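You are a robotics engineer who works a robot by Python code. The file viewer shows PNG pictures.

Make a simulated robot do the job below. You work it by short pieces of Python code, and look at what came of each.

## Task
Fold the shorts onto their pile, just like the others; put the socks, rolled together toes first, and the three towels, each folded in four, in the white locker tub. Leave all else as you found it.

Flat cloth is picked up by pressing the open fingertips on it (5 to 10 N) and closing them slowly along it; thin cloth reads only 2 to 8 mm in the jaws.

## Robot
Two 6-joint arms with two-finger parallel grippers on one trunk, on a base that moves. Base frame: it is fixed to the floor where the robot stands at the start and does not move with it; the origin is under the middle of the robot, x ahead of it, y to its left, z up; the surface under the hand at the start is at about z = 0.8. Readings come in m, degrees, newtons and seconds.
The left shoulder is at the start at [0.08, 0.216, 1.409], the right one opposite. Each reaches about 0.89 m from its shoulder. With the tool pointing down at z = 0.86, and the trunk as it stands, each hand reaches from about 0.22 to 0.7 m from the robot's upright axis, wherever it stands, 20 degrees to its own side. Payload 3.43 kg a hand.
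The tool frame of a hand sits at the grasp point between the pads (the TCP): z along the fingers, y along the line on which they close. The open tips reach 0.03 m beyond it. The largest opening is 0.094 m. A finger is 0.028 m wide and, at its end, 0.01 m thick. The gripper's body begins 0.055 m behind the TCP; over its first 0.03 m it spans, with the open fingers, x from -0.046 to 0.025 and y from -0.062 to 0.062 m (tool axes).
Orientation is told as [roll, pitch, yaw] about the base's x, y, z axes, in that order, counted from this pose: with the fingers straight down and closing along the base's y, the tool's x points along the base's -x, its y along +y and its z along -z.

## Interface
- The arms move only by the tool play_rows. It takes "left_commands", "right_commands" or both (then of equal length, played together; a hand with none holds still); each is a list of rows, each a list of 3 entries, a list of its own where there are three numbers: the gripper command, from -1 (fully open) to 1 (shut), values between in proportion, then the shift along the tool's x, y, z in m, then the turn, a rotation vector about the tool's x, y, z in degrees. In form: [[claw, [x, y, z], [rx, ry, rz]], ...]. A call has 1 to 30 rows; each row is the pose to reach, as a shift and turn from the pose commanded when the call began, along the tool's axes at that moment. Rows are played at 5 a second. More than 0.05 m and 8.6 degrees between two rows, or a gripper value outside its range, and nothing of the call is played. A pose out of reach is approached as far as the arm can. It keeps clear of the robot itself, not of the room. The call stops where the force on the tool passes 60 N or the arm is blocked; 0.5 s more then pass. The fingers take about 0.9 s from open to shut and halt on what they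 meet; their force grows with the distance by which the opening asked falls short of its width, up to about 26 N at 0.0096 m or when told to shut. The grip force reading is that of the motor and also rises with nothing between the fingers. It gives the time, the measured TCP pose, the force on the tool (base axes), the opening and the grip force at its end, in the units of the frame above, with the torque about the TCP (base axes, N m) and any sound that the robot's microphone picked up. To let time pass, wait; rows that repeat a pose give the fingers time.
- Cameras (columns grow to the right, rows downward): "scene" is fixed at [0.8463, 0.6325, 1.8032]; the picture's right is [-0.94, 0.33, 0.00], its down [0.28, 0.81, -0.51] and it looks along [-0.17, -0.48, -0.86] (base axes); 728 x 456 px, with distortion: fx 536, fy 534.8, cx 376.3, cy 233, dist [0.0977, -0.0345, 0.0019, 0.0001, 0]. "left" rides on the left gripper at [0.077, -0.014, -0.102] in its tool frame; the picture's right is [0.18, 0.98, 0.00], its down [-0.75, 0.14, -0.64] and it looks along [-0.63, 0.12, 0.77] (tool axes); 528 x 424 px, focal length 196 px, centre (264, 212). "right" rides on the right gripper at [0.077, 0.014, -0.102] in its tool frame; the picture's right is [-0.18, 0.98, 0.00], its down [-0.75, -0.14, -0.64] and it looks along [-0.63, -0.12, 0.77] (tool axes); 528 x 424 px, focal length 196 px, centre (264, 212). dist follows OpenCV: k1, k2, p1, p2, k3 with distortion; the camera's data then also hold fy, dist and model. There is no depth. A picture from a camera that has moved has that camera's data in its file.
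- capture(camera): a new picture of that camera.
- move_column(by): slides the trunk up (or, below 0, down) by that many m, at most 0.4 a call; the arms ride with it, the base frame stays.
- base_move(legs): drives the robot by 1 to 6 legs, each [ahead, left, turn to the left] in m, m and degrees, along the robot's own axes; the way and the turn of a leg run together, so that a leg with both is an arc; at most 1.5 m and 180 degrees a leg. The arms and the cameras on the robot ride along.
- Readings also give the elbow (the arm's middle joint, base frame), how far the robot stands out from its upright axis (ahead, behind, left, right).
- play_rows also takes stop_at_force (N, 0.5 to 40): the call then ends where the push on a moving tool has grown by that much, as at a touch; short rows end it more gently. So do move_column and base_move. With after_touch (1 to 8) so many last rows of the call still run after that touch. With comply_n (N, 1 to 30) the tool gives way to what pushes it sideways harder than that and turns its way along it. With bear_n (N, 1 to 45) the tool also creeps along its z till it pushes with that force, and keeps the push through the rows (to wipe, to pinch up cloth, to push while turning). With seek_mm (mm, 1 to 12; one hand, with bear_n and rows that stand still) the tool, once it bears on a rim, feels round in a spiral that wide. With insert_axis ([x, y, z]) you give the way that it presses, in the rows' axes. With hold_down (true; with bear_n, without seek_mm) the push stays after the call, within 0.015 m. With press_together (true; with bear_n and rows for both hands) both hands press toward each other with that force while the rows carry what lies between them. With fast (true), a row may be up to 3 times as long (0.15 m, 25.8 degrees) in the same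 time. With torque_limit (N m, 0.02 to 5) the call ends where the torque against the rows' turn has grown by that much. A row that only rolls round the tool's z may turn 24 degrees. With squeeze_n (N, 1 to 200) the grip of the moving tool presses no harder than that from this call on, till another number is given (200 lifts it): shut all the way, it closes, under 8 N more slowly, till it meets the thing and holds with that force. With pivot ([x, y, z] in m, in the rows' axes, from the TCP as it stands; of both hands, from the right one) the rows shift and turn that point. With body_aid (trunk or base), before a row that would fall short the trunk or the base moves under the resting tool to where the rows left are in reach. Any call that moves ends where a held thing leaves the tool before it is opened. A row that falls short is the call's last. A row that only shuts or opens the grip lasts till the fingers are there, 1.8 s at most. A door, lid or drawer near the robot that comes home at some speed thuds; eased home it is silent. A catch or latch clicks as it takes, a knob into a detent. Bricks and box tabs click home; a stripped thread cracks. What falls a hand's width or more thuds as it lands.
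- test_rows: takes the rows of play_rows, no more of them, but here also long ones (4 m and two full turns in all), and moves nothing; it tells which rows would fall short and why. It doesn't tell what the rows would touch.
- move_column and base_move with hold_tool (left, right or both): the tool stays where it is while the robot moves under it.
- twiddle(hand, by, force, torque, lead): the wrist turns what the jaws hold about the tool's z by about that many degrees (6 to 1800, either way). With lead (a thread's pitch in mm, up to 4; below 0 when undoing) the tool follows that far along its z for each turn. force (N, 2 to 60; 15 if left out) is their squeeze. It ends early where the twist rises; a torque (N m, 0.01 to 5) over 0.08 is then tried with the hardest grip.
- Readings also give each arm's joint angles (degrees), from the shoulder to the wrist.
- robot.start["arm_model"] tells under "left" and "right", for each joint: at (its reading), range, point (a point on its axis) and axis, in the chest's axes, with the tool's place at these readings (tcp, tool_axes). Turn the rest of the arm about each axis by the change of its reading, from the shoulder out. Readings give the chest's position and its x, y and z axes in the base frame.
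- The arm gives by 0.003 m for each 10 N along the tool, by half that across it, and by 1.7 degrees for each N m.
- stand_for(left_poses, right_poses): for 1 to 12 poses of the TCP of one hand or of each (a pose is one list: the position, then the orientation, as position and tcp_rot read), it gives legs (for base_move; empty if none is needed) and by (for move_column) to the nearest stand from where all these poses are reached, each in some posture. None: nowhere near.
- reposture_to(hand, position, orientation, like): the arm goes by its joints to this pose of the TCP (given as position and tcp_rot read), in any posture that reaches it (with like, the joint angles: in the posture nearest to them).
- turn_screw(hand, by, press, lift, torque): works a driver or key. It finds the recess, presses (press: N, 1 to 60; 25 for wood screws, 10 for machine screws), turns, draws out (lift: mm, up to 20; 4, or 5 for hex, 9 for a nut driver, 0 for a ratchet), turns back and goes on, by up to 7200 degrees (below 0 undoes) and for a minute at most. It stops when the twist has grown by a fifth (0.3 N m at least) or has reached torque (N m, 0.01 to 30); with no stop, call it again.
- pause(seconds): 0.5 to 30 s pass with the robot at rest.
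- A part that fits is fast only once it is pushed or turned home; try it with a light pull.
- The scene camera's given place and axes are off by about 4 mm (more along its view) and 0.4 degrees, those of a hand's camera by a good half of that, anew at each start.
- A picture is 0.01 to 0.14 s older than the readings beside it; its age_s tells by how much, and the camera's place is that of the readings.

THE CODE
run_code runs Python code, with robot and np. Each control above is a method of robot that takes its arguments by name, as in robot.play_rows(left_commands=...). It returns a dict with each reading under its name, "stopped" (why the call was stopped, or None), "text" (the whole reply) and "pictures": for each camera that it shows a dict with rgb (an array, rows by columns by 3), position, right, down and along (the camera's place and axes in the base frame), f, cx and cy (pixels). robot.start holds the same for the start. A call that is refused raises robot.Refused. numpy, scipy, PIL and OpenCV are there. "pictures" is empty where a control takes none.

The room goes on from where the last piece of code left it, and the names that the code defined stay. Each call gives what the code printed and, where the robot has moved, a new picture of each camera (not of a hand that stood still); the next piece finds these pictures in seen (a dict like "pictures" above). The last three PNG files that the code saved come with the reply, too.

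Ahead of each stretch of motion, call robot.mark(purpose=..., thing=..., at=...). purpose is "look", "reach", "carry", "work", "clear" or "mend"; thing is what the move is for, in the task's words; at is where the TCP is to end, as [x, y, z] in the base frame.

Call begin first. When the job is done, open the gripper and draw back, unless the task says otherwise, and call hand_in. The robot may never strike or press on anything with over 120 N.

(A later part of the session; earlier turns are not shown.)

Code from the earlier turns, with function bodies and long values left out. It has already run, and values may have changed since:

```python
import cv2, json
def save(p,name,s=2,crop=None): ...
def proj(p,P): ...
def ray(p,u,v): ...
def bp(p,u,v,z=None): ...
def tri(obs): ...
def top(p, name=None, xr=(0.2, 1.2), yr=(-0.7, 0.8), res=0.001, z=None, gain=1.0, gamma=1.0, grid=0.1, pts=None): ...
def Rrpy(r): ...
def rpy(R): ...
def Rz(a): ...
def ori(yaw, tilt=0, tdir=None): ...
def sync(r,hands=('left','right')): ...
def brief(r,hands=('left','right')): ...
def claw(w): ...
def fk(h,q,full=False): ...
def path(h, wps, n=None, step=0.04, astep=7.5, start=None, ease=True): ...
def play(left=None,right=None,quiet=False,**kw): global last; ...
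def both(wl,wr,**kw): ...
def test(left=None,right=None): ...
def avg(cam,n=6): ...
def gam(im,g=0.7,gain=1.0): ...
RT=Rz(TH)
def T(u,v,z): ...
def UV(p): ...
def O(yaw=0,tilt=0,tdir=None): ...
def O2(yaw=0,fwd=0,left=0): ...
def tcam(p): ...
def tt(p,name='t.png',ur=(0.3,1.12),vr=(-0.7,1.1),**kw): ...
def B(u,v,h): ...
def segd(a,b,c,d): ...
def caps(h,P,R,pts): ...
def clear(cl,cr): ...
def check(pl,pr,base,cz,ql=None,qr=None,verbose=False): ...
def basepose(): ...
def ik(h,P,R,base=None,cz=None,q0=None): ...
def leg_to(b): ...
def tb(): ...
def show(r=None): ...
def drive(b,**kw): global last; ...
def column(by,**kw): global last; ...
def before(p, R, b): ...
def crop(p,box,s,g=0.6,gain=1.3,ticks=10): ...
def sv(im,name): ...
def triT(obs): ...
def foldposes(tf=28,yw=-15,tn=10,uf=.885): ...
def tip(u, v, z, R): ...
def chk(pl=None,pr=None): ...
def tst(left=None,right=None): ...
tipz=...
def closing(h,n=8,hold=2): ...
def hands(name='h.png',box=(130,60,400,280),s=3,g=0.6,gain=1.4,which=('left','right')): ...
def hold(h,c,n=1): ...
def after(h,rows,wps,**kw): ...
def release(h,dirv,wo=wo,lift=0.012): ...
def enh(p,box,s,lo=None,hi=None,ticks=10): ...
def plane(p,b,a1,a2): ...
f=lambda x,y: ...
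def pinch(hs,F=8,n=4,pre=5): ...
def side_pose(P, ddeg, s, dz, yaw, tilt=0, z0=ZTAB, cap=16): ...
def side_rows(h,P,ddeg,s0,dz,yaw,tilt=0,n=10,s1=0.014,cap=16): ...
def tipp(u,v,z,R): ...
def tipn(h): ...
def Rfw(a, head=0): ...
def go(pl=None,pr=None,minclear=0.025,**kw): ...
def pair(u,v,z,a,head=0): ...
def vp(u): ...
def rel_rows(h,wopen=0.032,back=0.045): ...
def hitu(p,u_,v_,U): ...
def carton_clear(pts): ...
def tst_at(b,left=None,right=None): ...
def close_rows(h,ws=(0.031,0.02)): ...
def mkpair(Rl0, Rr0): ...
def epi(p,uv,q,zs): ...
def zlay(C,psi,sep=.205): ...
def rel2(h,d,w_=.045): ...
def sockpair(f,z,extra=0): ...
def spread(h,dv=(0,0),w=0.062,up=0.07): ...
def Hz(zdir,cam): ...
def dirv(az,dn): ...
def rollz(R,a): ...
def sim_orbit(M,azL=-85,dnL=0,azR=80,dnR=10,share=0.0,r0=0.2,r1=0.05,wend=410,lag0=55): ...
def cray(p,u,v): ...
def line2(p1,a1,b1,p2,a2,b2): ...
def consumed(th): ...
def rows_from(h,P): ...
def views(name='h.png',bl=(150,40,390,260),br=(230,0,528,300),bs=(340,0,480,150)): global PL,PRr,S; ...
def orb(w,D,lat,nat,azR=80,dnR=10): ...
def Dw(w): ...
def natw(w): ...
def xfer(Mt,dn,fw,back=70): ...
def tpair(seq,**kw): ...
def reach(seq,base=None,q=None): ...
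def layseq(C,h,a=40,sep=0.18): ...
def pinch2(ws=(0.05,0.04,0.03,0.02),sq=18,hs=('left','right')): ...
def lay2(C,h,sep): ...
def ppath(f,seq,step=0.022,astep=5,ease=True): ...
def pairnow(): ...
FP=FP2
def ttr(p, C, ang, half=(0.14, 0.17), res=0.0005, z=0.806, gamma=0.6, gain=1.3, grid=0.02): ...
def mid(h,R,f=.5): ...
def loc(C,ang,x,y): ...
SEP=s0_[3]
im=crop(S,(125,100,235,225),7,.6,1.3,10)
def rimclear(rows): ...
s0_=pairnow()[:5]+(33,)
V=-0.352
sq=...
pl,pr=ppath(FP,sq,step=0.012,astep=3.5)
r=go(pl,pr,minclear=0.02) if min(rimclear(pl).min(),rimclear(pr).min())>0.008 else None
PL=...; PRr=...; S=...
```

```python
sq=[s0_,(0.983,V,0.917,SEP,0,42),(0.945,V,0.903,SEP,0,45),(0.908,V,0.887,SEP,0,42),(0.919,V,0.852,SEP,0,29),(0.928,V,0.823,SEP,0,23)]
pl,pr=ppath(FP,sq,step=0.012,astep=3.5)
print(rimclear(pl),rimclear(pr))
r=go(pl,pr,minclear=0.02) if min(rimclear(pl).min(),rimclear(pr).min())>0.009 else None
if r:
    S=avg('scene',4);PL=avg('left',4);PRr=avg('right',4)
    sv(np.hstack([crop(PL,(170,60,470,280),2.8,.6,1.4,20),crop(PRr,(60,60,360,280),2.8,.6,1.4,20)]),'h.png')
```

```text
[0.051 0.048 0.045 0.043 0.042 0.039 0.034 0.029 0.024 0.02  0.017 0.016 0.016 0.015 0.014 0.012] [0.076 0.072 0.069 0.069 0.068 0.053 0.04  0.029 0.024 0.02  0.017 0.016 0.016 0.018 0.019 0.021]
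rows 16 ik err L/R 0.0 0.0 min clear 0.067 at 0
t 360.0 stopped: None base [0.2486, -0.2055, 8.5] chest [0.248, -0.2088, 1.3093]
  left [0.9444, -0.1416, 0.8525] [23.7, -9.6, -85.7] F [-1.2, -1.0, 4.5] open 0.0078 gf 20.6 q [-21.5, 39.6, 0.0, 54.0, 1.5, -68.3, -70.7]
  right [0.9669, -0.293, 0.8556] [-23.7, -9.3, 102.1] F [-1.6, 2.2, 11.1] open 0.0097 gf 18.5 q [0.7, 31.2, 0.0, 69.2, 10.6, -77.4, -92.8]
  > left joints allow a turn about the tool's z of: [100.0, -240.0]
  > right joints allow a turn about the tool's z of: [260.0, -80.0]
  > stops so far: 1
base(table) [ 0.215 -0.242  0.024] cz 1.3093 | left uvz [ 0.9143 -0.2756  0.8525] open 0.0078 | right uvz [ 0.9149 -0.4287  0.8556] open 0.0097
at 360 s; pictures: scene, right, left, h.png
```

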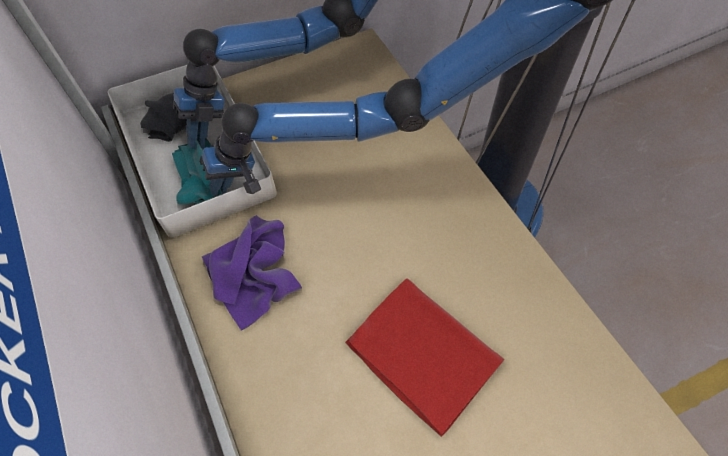

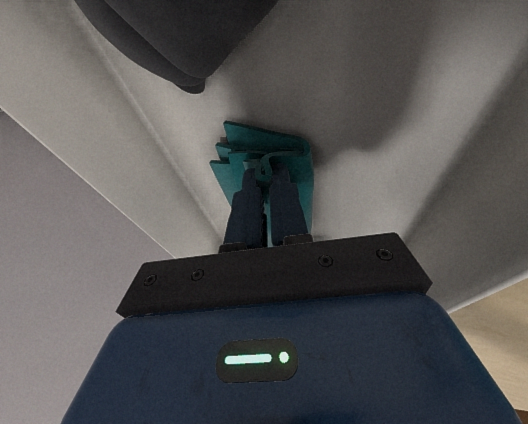

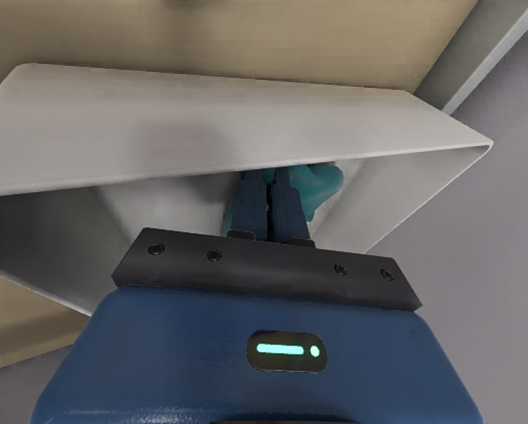

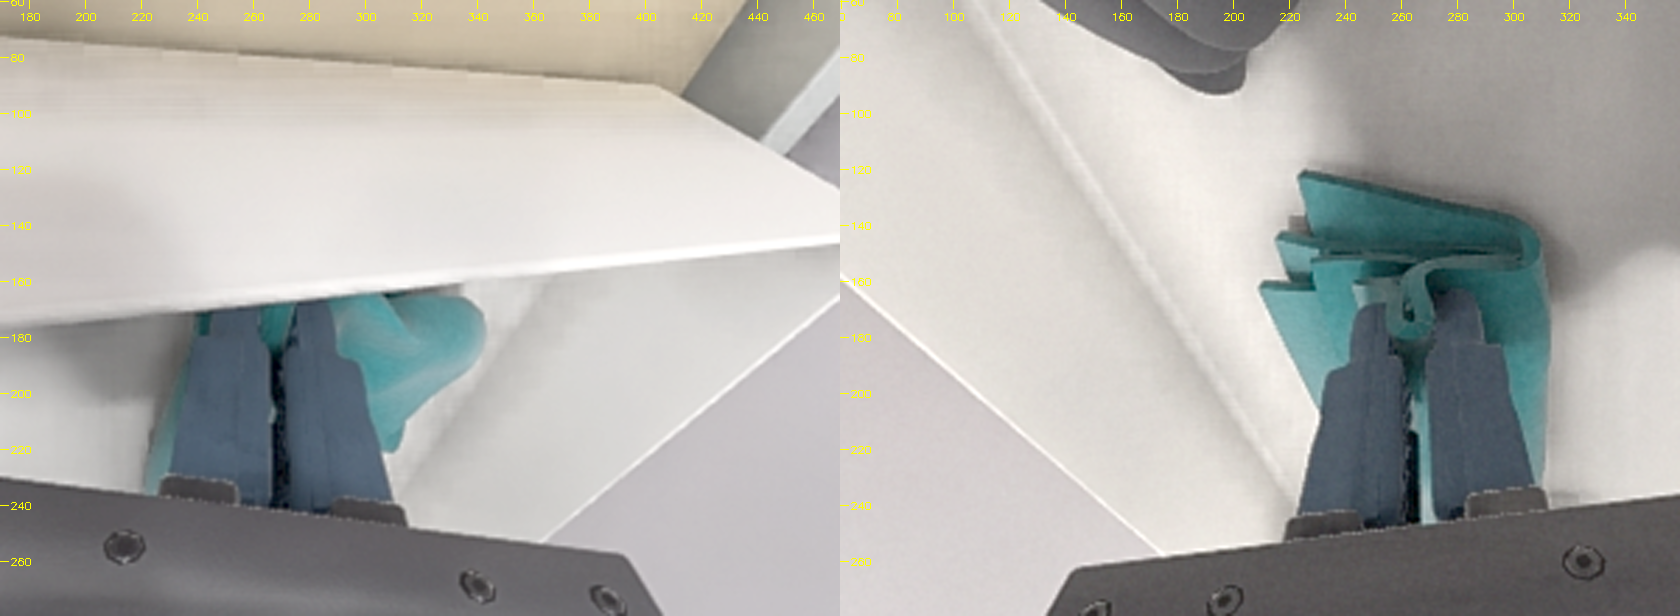

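```python
for nm,px,zz in(('bottom corner',(225,121),0.806),('2nd',(217,143),0.81),('3rd',(228,153),0.813),('top',(210,161),0.817),('bulge',(309,145),0.812)):
    print(nm,UV(bp(PRr,*px,zz)).round(3))
print('L closed',UV(bp(PL,342,178,0.825)).round(3),UV(bp(PL,312,218,0.815)).round(3))
print(tipn('left'),tipn('right'))
for u,z,a in((0.885,0.86,15),(0.87,0.825,8),(0.86,0.825,3),(0.85,0.82,0)):
    A_,B_=FP(u,V,z,SEP,0,a)
    print(u,z,a,rimclear([(A_[0],A_[1],claw(.01)),(B_[0],B_[1],claw(.01)),(B_[0],B_[1],claw(.036))]),ik('left',A_[0],A_[1])[:2])
```

```text
bottom corner [ 0.961 -0.459  0.806]
2nd [ 0.974 -0.442  0.81 ]
3rd [ 0.964 -0.435  0.813]
top [ 0.983 -0.428  0.817]
bulge [ 0.896 -0.446  0.812]
L closed [ 1.013 -0.293  0.825] [ 1.019 -0.373  0.815]
[ 0.926  -0.281   0.8254] [ 0.9266 -0.4235  0.8285]
0.885 0.86 15 [0.034 0.039 0.026] (array([-21.9,  38.2,   0. ,  64.9,   3.8, -85.5, -69.2]), 0.0)
0.87 0.825 8 [0.016 0.016 0.011] (array([-21.4,  40.4,   0. ,  55.6,   6.4, -85. , -69.3]), 0.0)
0.86 0.825 3 [0.019 0.019 0.006] (array([-21.1,  42.6,   0. ,  51.9,   8.3, -88.1, -69. ]), 0.0)
0.85 0.82 0 [0.012 0.012 0.   ] (array([-21. ,  43.2,   0. ,  50. ,   9.3, -89.6, -68.8]), 0.0)
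at 360 s; pictures: none, as the robot has not moved
```

```python
s0_=pairnow()[:5]+(23,)
sq=[s0_,(0.94,V,0.875,SEP,0,28),(0.975,V,0.925,SEP,0,37),(1.003,V,0.928,SEP,0,42),(0.998,V,0.914,SEP,0,42),(0.948,V,0.905,SEP,0,35),(0.902,V,0.878,SEP,0,21),(0.876,V,0.846,SEP,0,9),(0.871,V,0.826,SEP,0,6)]
pl,pr=ppath(FP,sq,step=0.016,astep=4)
print(rimclear(pl),rimclear(pr))
robot.mark(purpose='mend',thing='teal towel',at=list(pr[-1][0]))
r=go(pl,pr,minclear=0.02) if min(rimclear(pl).min(),rimclear(pr).min())>0.009 else None
if r:
    S=avg('scene',4);PL=avg('left',4);PRr=avg('right',4)
    sv(np.hstack([crop(PL,(170,60,470,280),2.8,.6,1.4,20),crop(PRr,(60,60,360,280),2.8,.6,1.4,20)]),'h.png')
```

```text
[0.016 0.021 0.03  0.037 0.04  0.045 0.049 0.05  0.046 0.042 0.042 0.041 0.04  0.038 0.037 0.036 0.034 0.033 0.027 0.017] [0.026 0.033 0.042 0.053 0.067 0.082 0.079 0.068 0.059 0.06  0.075 0.064 0.057 0.052 0.048 0.045 0.041 0.035 0.027 0.017]
rows 20 ik err L/R 0.0 0.0 min clear 0.068 at 0
t 364.6 stopped: None base [0.2487, -0.2056, 8.5] chest [0.2498, -0.2092, 1.3093]
  left [0.897, -0.1481, 0.8557] [6.4, -10.1, -83.0] F [0.6, 0.1, 0.3] open 0.0077 gf 19.2 q [-21.2, 41.3, 0.0, 54.4, 7.2, -86.2, -69.4]
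  right [0.9189, -0.3003, 0.8562] [-6.3, -10.0, 99.2] F [0.0, 1.0, 3.7] open 0.0094 gf 17.6 q [0.7, 33.1, 0.0, 69.1, 10.2, -96.0, -89.5]
  > left joints allow a turn about the tool's z of: [100.0, -240.0]
  > right joints allow a turn about the tool's z of: [260.0, -80.0]
  > stops so far: 1
base(table) [ 0.217 -0.243  0.018] cz 1.3093 | left uvz [ 0.8665 -0.2753  0.8557] open 0.0077 | right uvz [ 0.8663 -0.429   0.8562] open 0.0094
at 365 s; pictures: scene, right, left, h.png
```

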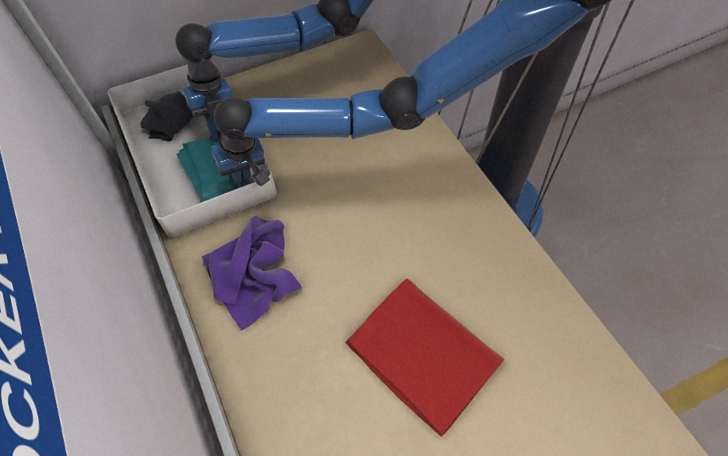

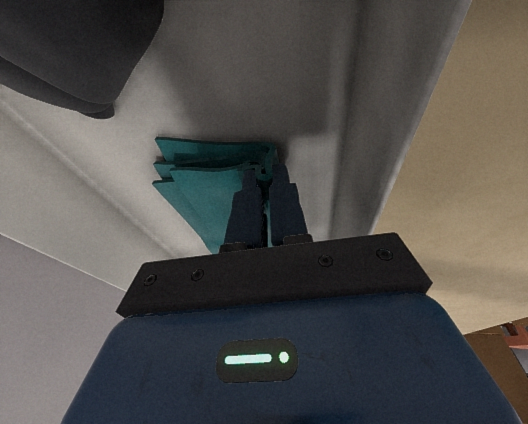

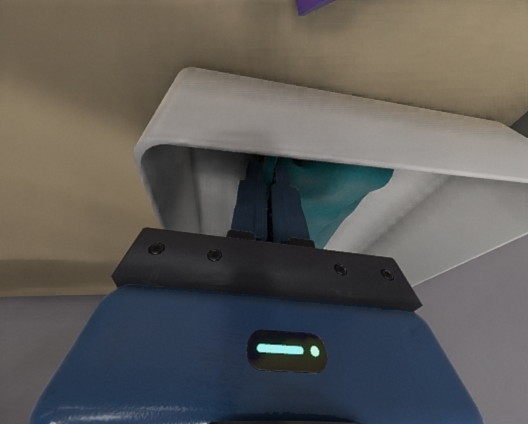

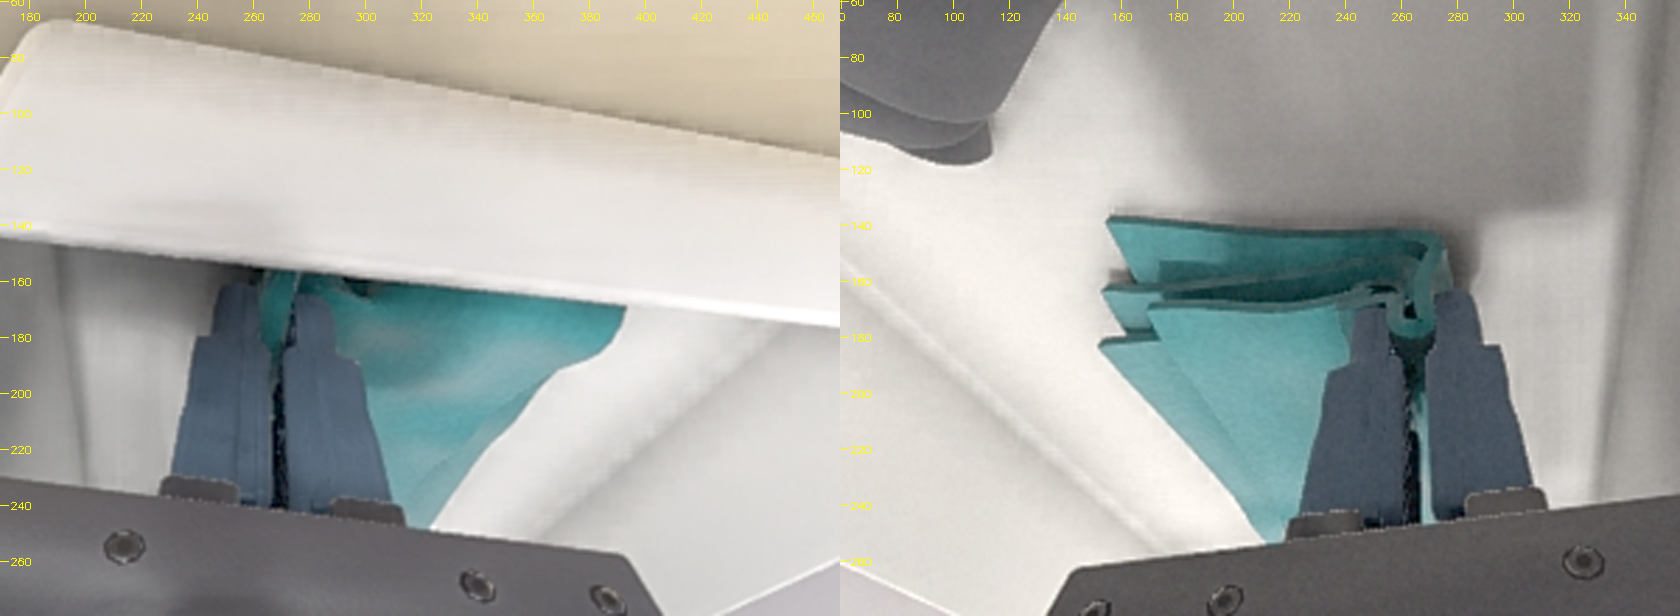

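```python
rs=[(0.869,0.825,5,.017),(0.864,0.824,2,.026),(0.858,0.823,-1,.032),(0.853,0.824,-4,.032),(0.852,0.834,-4,.032),(0.853,0.852,-3,.034),(0.857,0.875,0,.036)]
pl=[];pr=[]
for u,z,a,w in rs:
    A_,B_=FP(u,V,z,SEP,0,a);pl.append((A_[0],A_[1],claw(w)));pr.append((B_[0],B_[1],claw(w)))
print(rimclear(pl),rimclear(pr))
robot.mark(purpose='clear',thing='teal towel',at=list(pr[-1][0]+[0,0,0.1]))
r=go(pl,pr,minclear=0.02) if min(rimclear(pl).min(),rimclear(pr).min())>0.004 else None
if r:
    column(0.10)
    S=avg('scene',4);PL=avg('left',4);PRr=avg('right',4)
    kw=dict(ur=(0.78,1.08),vr=(-0.66,-0.2),res=0.0007,gamma=0.55,gain=1.3,grid=0.05,z=0.812)
    sv(np.hstack([tt(p,None,**kw) for p in(PL,PRr,S)]),'h.png')
```

```text
[0.018 0.016 0.009 0.004 0.003 0.003 0.006] [0.018 0.016 0.009 0.004 0.003 0.003 0.006]
at 365 s; pictures: none, as the robot has not moved
```

```python
rs=[(0.869,0.825,5,.017),(0.865,0.824,2,.025),(0.860,0.823,-2,.030),(0.856,0.824,-6,.030),(0.856,0.834,-6,.030),(0.858,0.852,-4,.032),(0.862,0.875,0,.036)]
pl=[];pr=[]
for u,z,a,w in rs:
    A_,B_=FP(u,V,z,SEP,0,a);pl.append((A_[0],A_[1],claw(w)));pr.append((B_[0],B_[1],claw(w)))
print(rimclear(pl),rimclear(pr))
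r=go(pl,pr,minclear=0.02) if min(rimclear(pl).min(),rimclear(pr).min())>0.006 else None
if r:
    column(0.10)
    S=avg('scene',4);PL=avg('left',4);PRr=avg('right',4)
    kw=dict(ur=(0.78,1.08),vr=(-0.66,-0.2),res=0.0007,gamma=0.55,gain=1.3,grid=0.05,z=0.812)
    sv(np.hstack([tt(p,None,**kw) for p in(PL,PRr,S)]),'h.png')
```

```text
[0.018 0.018 0.012 0.008 0.008 0.009 0.011] [0.018 0.018 0.012 0.008 0.008 0.009 0.011]
rows 7 ik err L/R 0.0 0.0 min clear 0.069 at 0
t 366.7 stopped: None base [0.2488, -0.2055, 8.5] chest [0.251, -0.209, 1.3092]
  left [0.8921, -0.1482, 0.9037] [-0.1, -9.8, -81.9] F [-0.7, -1.0, 1.3] open 0.0359 gf 0.1 q [-20.7, 45.4, 0.0, 55.8, 9.3, -97.7, -67.9]
  right [0.9141, -0.3017, 0.9033] [0.3, -10.0, 98.1] F [0.2, 0.2, -0.1] open 0.036 gf 0.0 q [0.7, 37.5, 0.0, 70.2, 10.5, -107.8, -87.4]
  > left joints allow a turn about the tool's z of: [100.0, -240.0]
  > right joints allow a turn about the tool's z of: [260.0, -80.0]
  > stops so far: 1
base(table) [ 0.218 -0.243  0.024] cz 1.3092 | left uvz [ 0.8616 -0.2747  0.9037] open 0.0359 | right uvz [ 0.8613 -0.4297  0.9033] open 0.036
t 368.5 stopped: None base [0.2488, -0.2055, 8.5] chest [0.2514, -0.209, 1.4082]
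  left [0.8928, -0.1486, 1.0025] [-0.1, -9.8, -81.9] F [0.6, 0.6, 0.8] open 0.0359 gf 0.0 q [-20.7, 45.5, 0.0, 55.5, 9.3, -97.6, -67.9]
  right [0.9144, -0.3013, 1.003] [0.3, -10.0, 98.1] F [-0.1, 0.8, -0.1] open 0.036 gf 0.0 q [0.7, 37.5, 0.0, 70.3, 10.5, -107.9, -87.3]
  > stops so far: 1
base(table) [ 0.219 -0.243  0.029] cz 1.4082 | left uvz [ 0.8622 -0.2752  1.0025] open 0.0359 | right uvz [ 0.8617 -0.4294  1.003 ] open 0.036
at 369 s; pictures: scene, right, left, h.png
```

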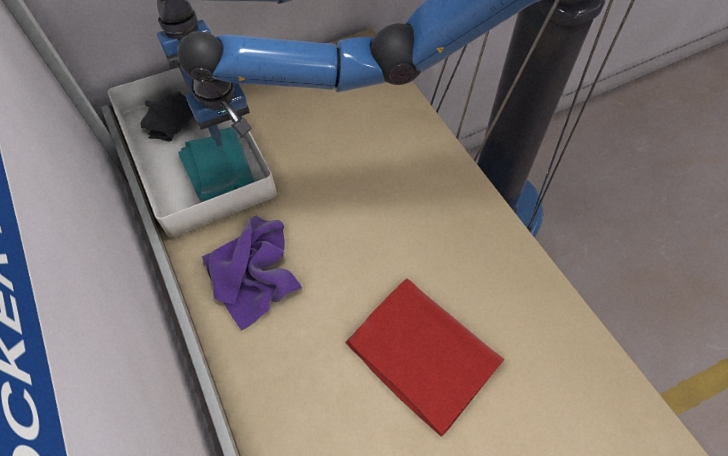

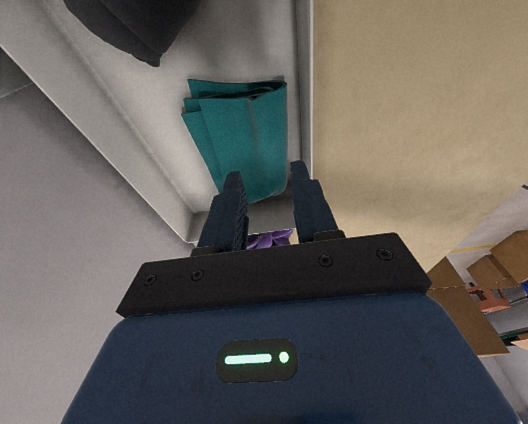

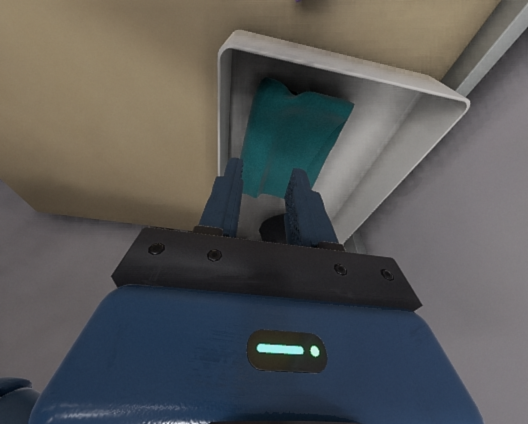

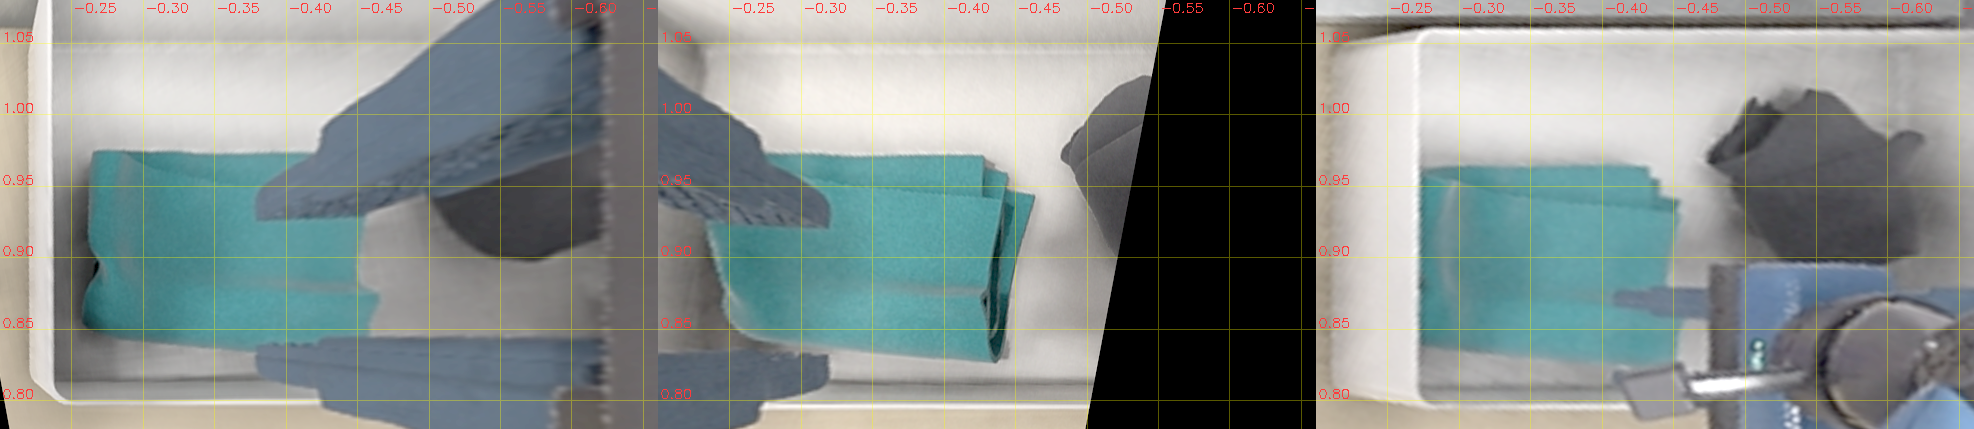

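```python
PRr=avg('right',10);PL=avg('left',10)
sv(np.hstack([crop(PRr,(170,65,300,135),8,.5,1.5,10),crop(PL,(235,65,365,135),6,.5,1.5,10)[:560] if False else cv2.resize(crop(PL,(230,60,370,210),4,.5,1.5,10),(523,560))]),'h.png')
S=avg('scene',10)
sv(crop(S,(190,205,315,340),8,.6,1.3,10),'s.png')
```

```text
at 369 s; pictures: h.png, s.png
```

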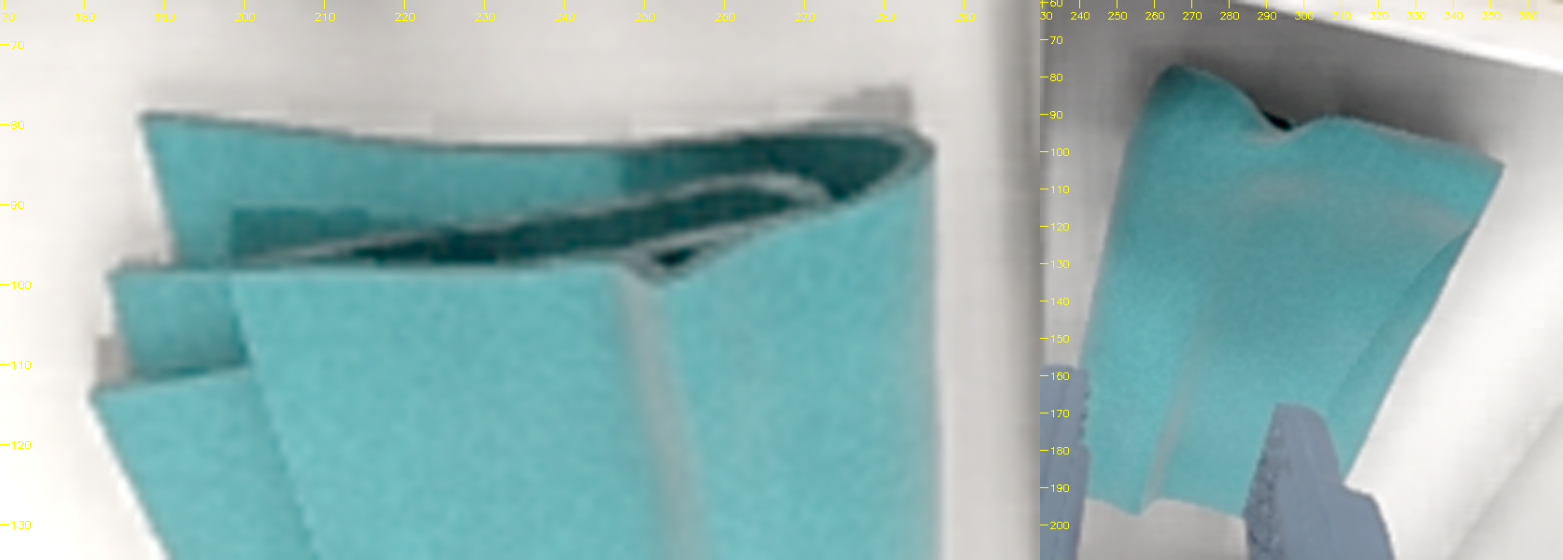

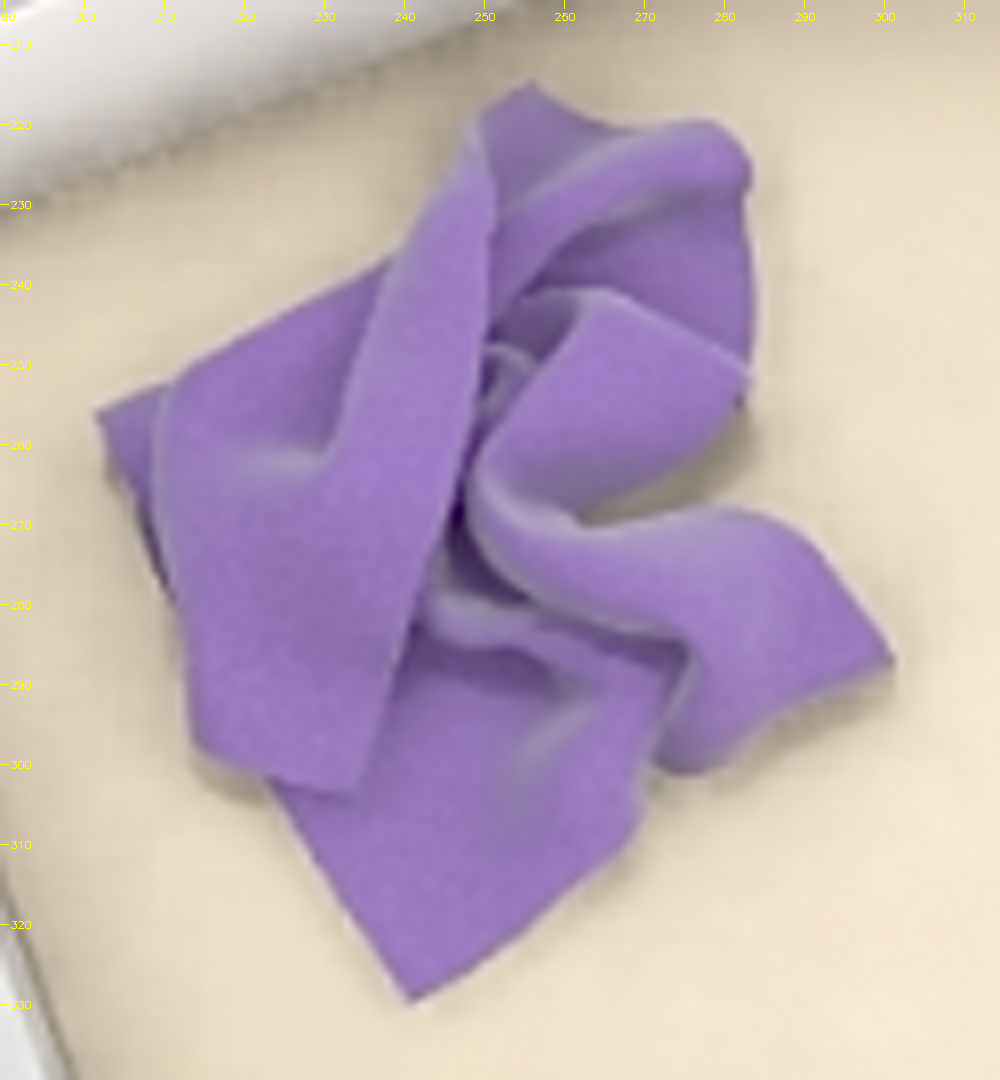

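```python
tt(S,'t.png',ur=(0.79,1.07),vr=(-0.23,0.11),res=0.0004,grid=0.02,z=0.805,gamma=0.6,gain=1.2)
for nm,px in(('A',(241,329.5)),('A-D edge',(223,302)),('A-B edge',(267,310)),('B',(301,287)),('B-A edge',(278,300)),('B-C edge',(290,271))):
    print(nm,UV(bp(S,*px,0.803)).round(3),UV(bp(S,*px,0.815)).round(3))
b3=B(0.22,-0.04,0)
RA=O(184,26,-5);RB=O(-8,18,0)
pA=tip(0.972,0.02,0.804,RA);pB=tip(0.868,-0.012,0.804,RB)
ql,el,ptl=ik('left',pA,RA,b3,None,[0,30,0,50,0,-60,-160]);print(ql,el)
qr,er,ptr=ik('right',pB,RB,b3,None,[-20,30,0,50,0,-60,20]);print(qr,er)
for P,RB2 in(((0.78,-0.04,0.85),O(0,20,15)),((0.77,-0.06,0.84),O(10,22,25))):
    pB2=tipp(*P,RB2);qr,er,ptr=ik('right',pB2,RB2,b3,None,qr);print(qr,er,clear(caps('left',pA,RA,ptl),caps('right',pB2,RB2,ptr)))
```

```text
A [0.987 0.047 0.803] [0.986 0.052 0.815]
A-D edge [ 0.999 -0.025  0.803] [ 0.998 -0.019  0.815]
A-B edge [0.928 0.032 0.803] [0.928 0.038 0.815]
B [0.848 0.017 0.803] [0.849 0.023 0.815]
B-A edge [0.901 0.022 0.803] [0.901 0.028 0.815]
B-C edge [ 0.854 -0.027  0.803] [ 0.855 -0.021  0.815]
[ -14.3   50.2    0.    12.5   -6.7  -34.9 -157.3] 18.5
[-26.2  38.5   0.   36.7  -9.1 -59.3  37.7] 0.0
[-25.8  14.7   0.   82.6  -3.8 -77.7  26. ] 0.0 0.027415690133374783
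[-22.1  10.4   0.   86.2   1.1 -74.6  12. ] 0.0 0.06614978554420906
at 369 s; pictures: t.png
```

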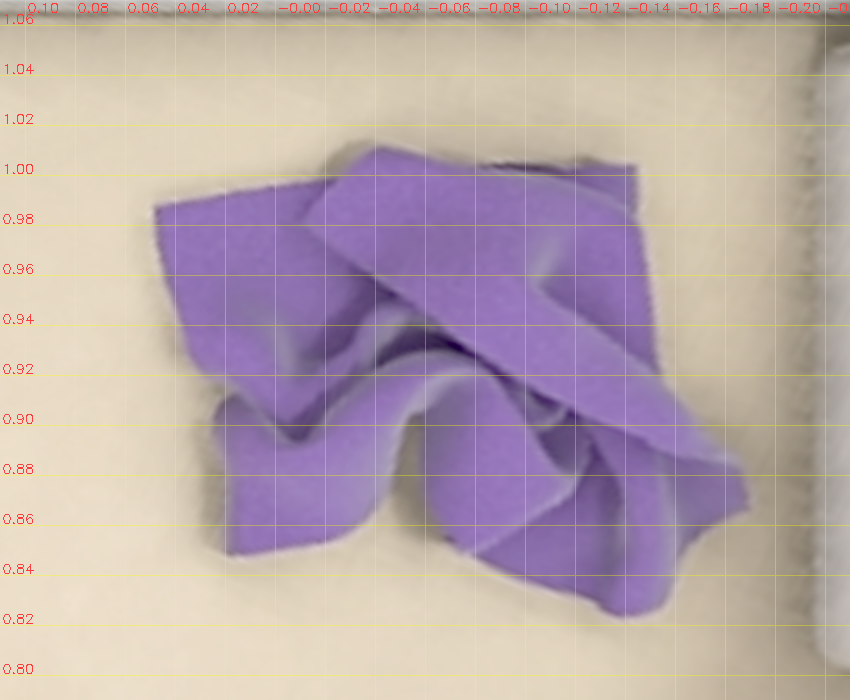

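```python
robot.mark(purpose='reach',thing='purple towel',at=list(T(0.865,-0.01,0.835)))
drive(B(0.218,-0.065,0))
RA=O(188,32,0);RB=O(4,22,4);W=claw(0.042)
pl,pr=both([(T(0.90,0.03,0.96),mid('left',RA,.6),W),(tipp(0.965,0.06,0.885,RA),RA,W)],[(tipp(0.80,-0.06,0.885,RB),RB,W)],step=0.03,astep=7.8)
r=go(pl,pr,minclear=0.025)
if r:
    S=avg('scene',6);PL=avg('left',6);PRr=avg('right',6)
    sv(np.hstack([crop(PL,(200,0,528,300),2.8,.6,1.4,20),crop(PRr,(130,60,430,260),3.2,.6,1.4,20)[:640].repeat(1,0) if False else cv2.resize(crop(PRr,(130,30,430,300),3.11,.6,1.4,20),(933,840))]),'h.png')
```

```text
t 370.7 stopped: None base [0.2275, -0.0313, 8.2] chest [0.2243, -0.031, 1.4082]
  left [0.8658, 0.029, 1.0037] [-0.2, -9.9, -81.9] F [1.5, 1.6, 0.7] open 0.0359 gf 0.1 q [-20.7, 45.5, 0.0, 55.7, 9.3, -97.8, -67.9]
  right [0.8873, -0.1239, 1.0033] [0.1, -10.0, 98.2] F [-0.9, 1.1, 0.1] open 0.036 gf 0.1 q [0.7, 37.4, 0.0, 70.5, 10.6, -107.8, -87.4]
  > stops so far: 1
base(table) [ 0.218 -0.063  0.024] cz 1.4082 | left uvz [ 0.861  -0.0955  1.0037] open 0.0359 | right uvz [ 0.8603 -0.2499  1.0033] open 0.036
rows 13 ik err L/R 0.0 0.0 min clear 0.04 at 12
t 374.4 stopped: None base [0.2275, -0.0317, 8.1] chest [0.2246, -0.0333, 1.4082]
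  left [0.9314, 0.1951, 0.9114] [4.9, 31.9, -162.5] F [2.1, 1.1, -0.3] open 0.0418 gf 0.0 q [-9.5, 34.1, 0.0, 54.7, -6.0, -57.0, -160.8]
  right [0.7902, 0.0522, 0.9129] [0.0, -22.1, 12.1] F [0.6, 1.2, 0.4] open 0.042 gf 0.0 q [-27.3, 18.2, 0.0, 83.3, -8.7, -81.2, 23.2]
  > left joints allow a turn about the tool's z of: [10.0, -330.0]
  > right joints allow a turn about the tool's z of: [150.0, -190.0]
  > stops so far: 1
base(table) [ 0.217 -0.065 -0.011] cz 1.4082 | left uvz [0.9498 0.0594 0.9114] open 0.0418 | right uvz [ 0.7895 -0.0617  0.9129] open 0.042
at 374 s; pictures: scene, right, left, h.png
```

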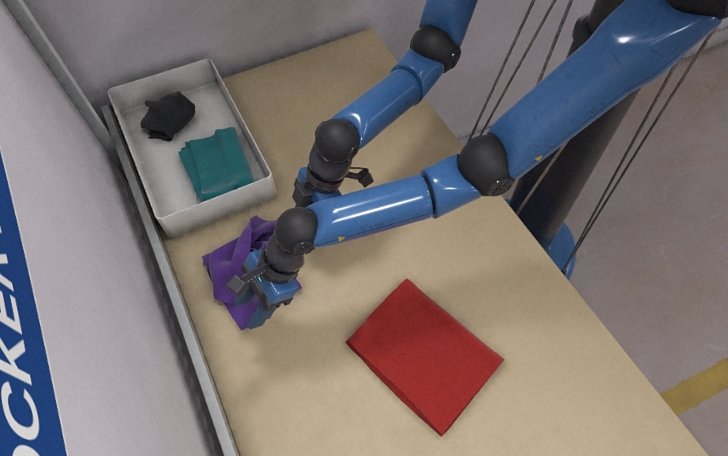

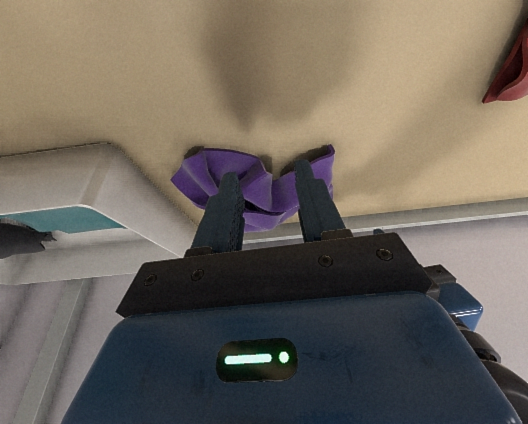

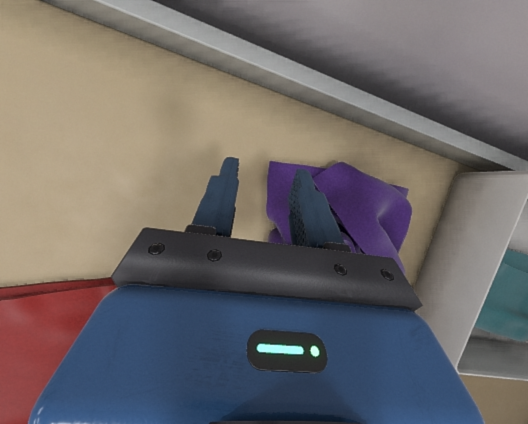

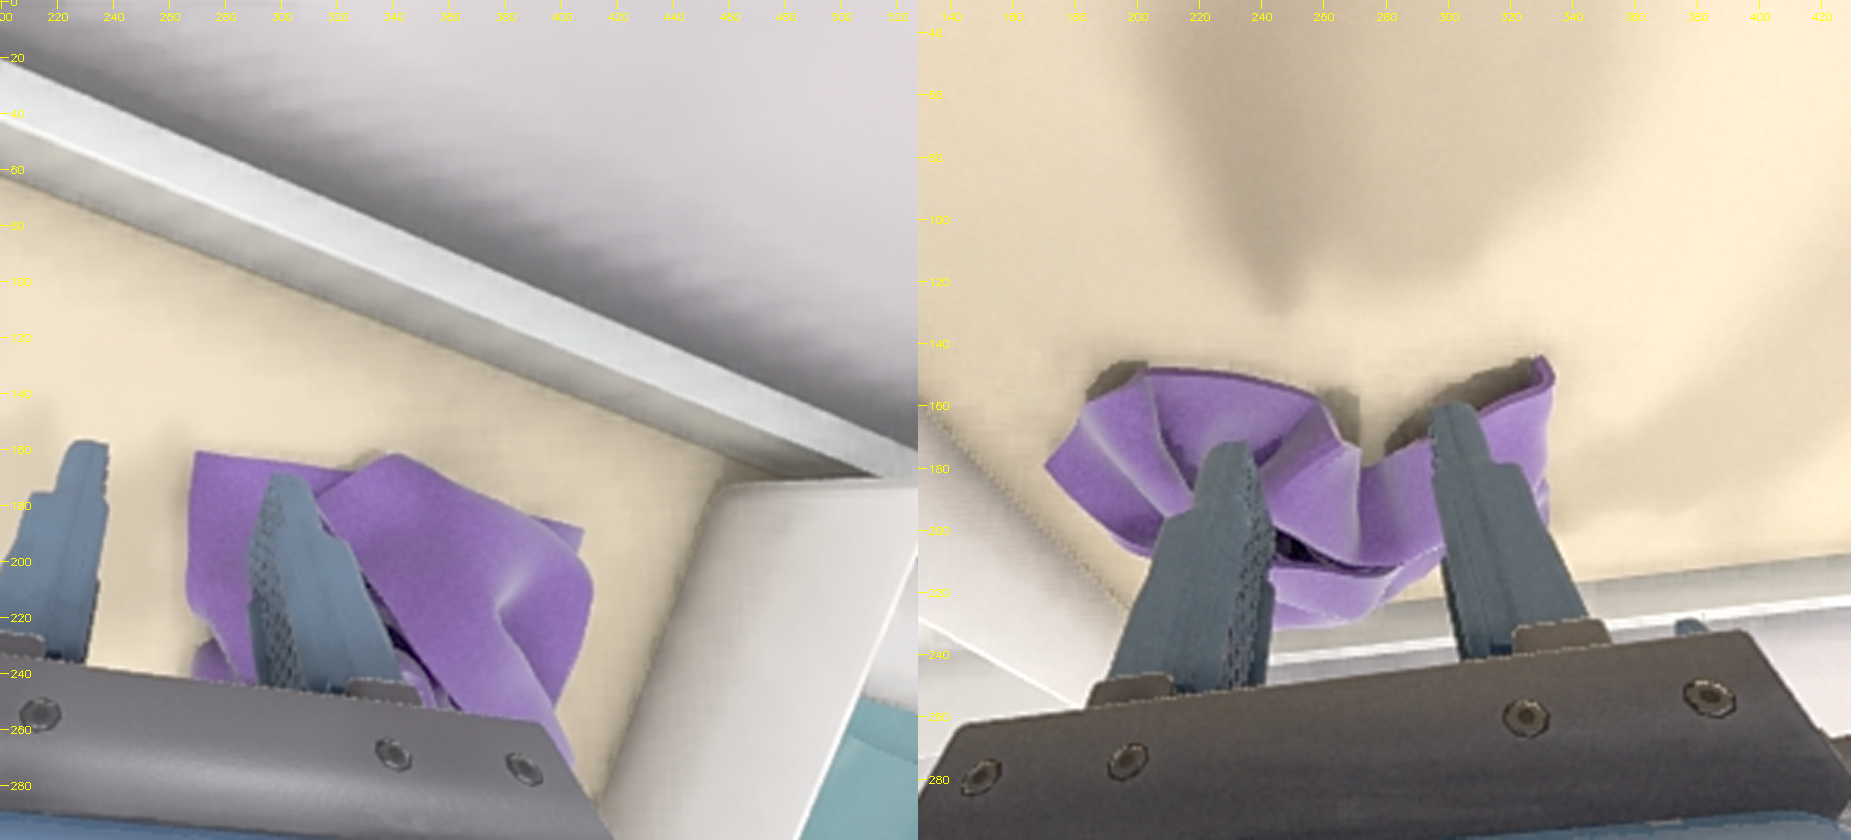

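```python
PRr=avg('right',14)
sv(np.hstack([crop(PRr,(275,130,350,210),10,.5,1.5,10),crop(S,(255,255,315,315),13.34,.6,1.3,10)[:800]]),'h.png')
print('A',UV(bp(PL,269.5,160.5,0.803)).round(3),'A-B',UV(bp(PL,267,214,0.805)).round(3),'A-D',UV(bp(PL,322,167,0.803)).round(3))
print('Bfold',triT([(S,301,287),(PRr,333,152)]),triT([(S,301,287),(PRr,330,144)]),'tip on table',UV(bp(PRr,329,144,0.802)).round(3))
print('C',triT([(S,233.5,303.5),(PL,309,178)]),triT([(S,214,298),(PL,342,162)]))
```

```text
A [0.994 0.045 0.803] A-B [0.932 0.031 0.805] A-D [ 1.006 -0.021  0.803]
Bfold (array([0.8515, 0.0201, 0.8159]), [0.0037, 0.0037]) (array([0.8497, 0.017 , 0.8064]), [0.0019, 0.0019]) tip on table [0.856 0.017 0.802]
C (array([0.9806, 0.0106, 0.8495]), [0.0019, 0.0019]) (array([ 1.0083, -0.0207,  0.8444]), [0.0015, 0.0015])
at 374 s; pictures: h.png
```

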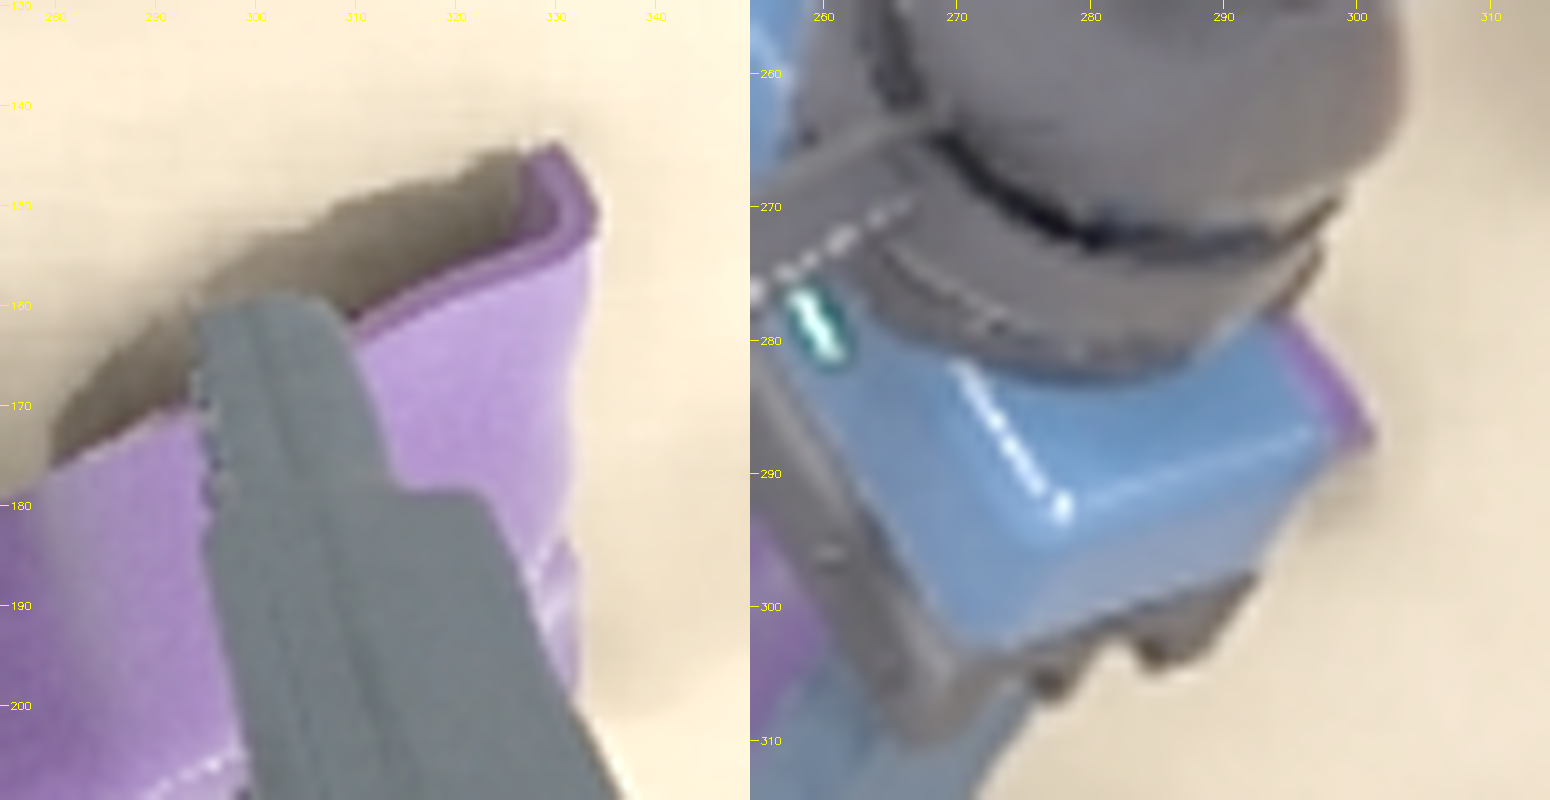

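```python
RA=O(188,32,4)
PA=np.array([0.978,0.022]);WA=claw(0.044)
pA=tip(*PA,0.806,RA)
pl=path('left',[(pA+T(-0.008,0.028,0.022),RA,WA),(pA+T(0,0.006,0.006),RA,WA),(pA,RA,WA)],step=0.016)
robot.mark(purpose='reach',thing='purple towel',at=list(pA))
print(ik('left',pA,RA)[:2])
r=go(pl,None,minclear=0.02)
if r:
    PL=avg('left',6);sv(crop(PL,(180,110,380,250),5,.5,1.5,10),'h.png');print(tipz('left'))
```

```text
(array([ -13.7,   49.1,    0. ,   12.5,  -17.4,  -30.7, -146. ]), 12.1)
NOT PLAYED: left hand would fall short: row 5, 6 (row 5: the arm is stretched; short by 0.009 m and 0.0 degrees; the last pose is in reach with the trunk moved by -0.15 m; with body_aid the robot looks for a place from which the rows are in reach)
at 374 s; pictures: scene
```

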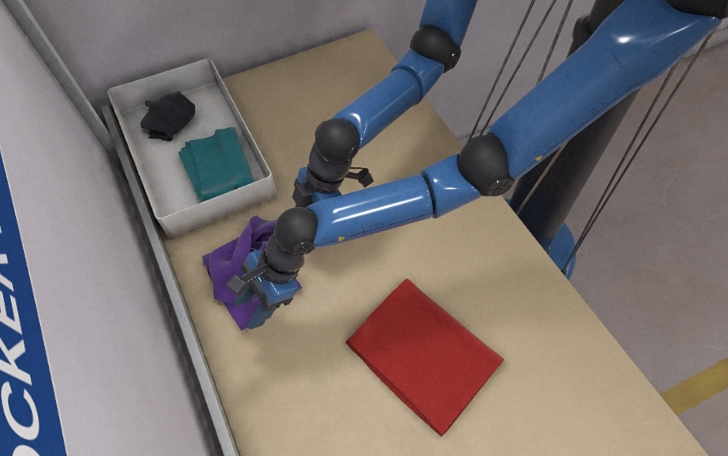

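```python
column(-0.045)
RA=O(188,32,8);pA=tip(*PA,0.806,RA)
pl=path('left',[(pA+T(-0.003,0.012,0.010),RA,WA),(pA,RA,WA)],step=0.012)
print(ik('left',pA,RA)[:2])
r=go(pl,None,minclear=0.02)
if r:
    PL=avg('left',6);sv(crop(PL,(180,110,380,250),5,.5,1.5,10),'h.png');print(tipz('left'))
```

```text
t 375.6 stopped: None base [0.2275, -0.0317, 8.1] chest [0.2242, -0.0334, 1.3632]
  left [0.9321, 0.195, 0.8666] [4.9, 31.9, -162.5] F [1.2, 0.9, 0.0] open 0.0418 gf 0.1 q [-9.5, 34.3, 0.0, 54.3, -6.0, -56.8, -160.8]
  right [0.7908, 0.0524, 0.8688] [0.0, -22.1, 12.1] F [-0.2, 0.5, 0.5] open 0.042 gf 0.0 q [-27.2, 18.4, 0.0, 83.3, -8.7, -81.2, 23.1]
  > stops so far: 1
base(table) [ 0.217 -0.065 -0.011] cz 1.3632 | left uvz [0.9504 0.0592 0.8666] open 0.0418 | right uvz [ 0.7901 -0.0616  0.8688] open 0.042
(array([ -14.6,   44.3,    0. ,   30.6,  -16.4,  -46.2, -149. ]), 0.0)
rows 5 ik err L/R 0.0 0.0 min clear -0.001 at 4
NOT PLAYED: clearance
at 376 s; pictures: scene, right, left
```

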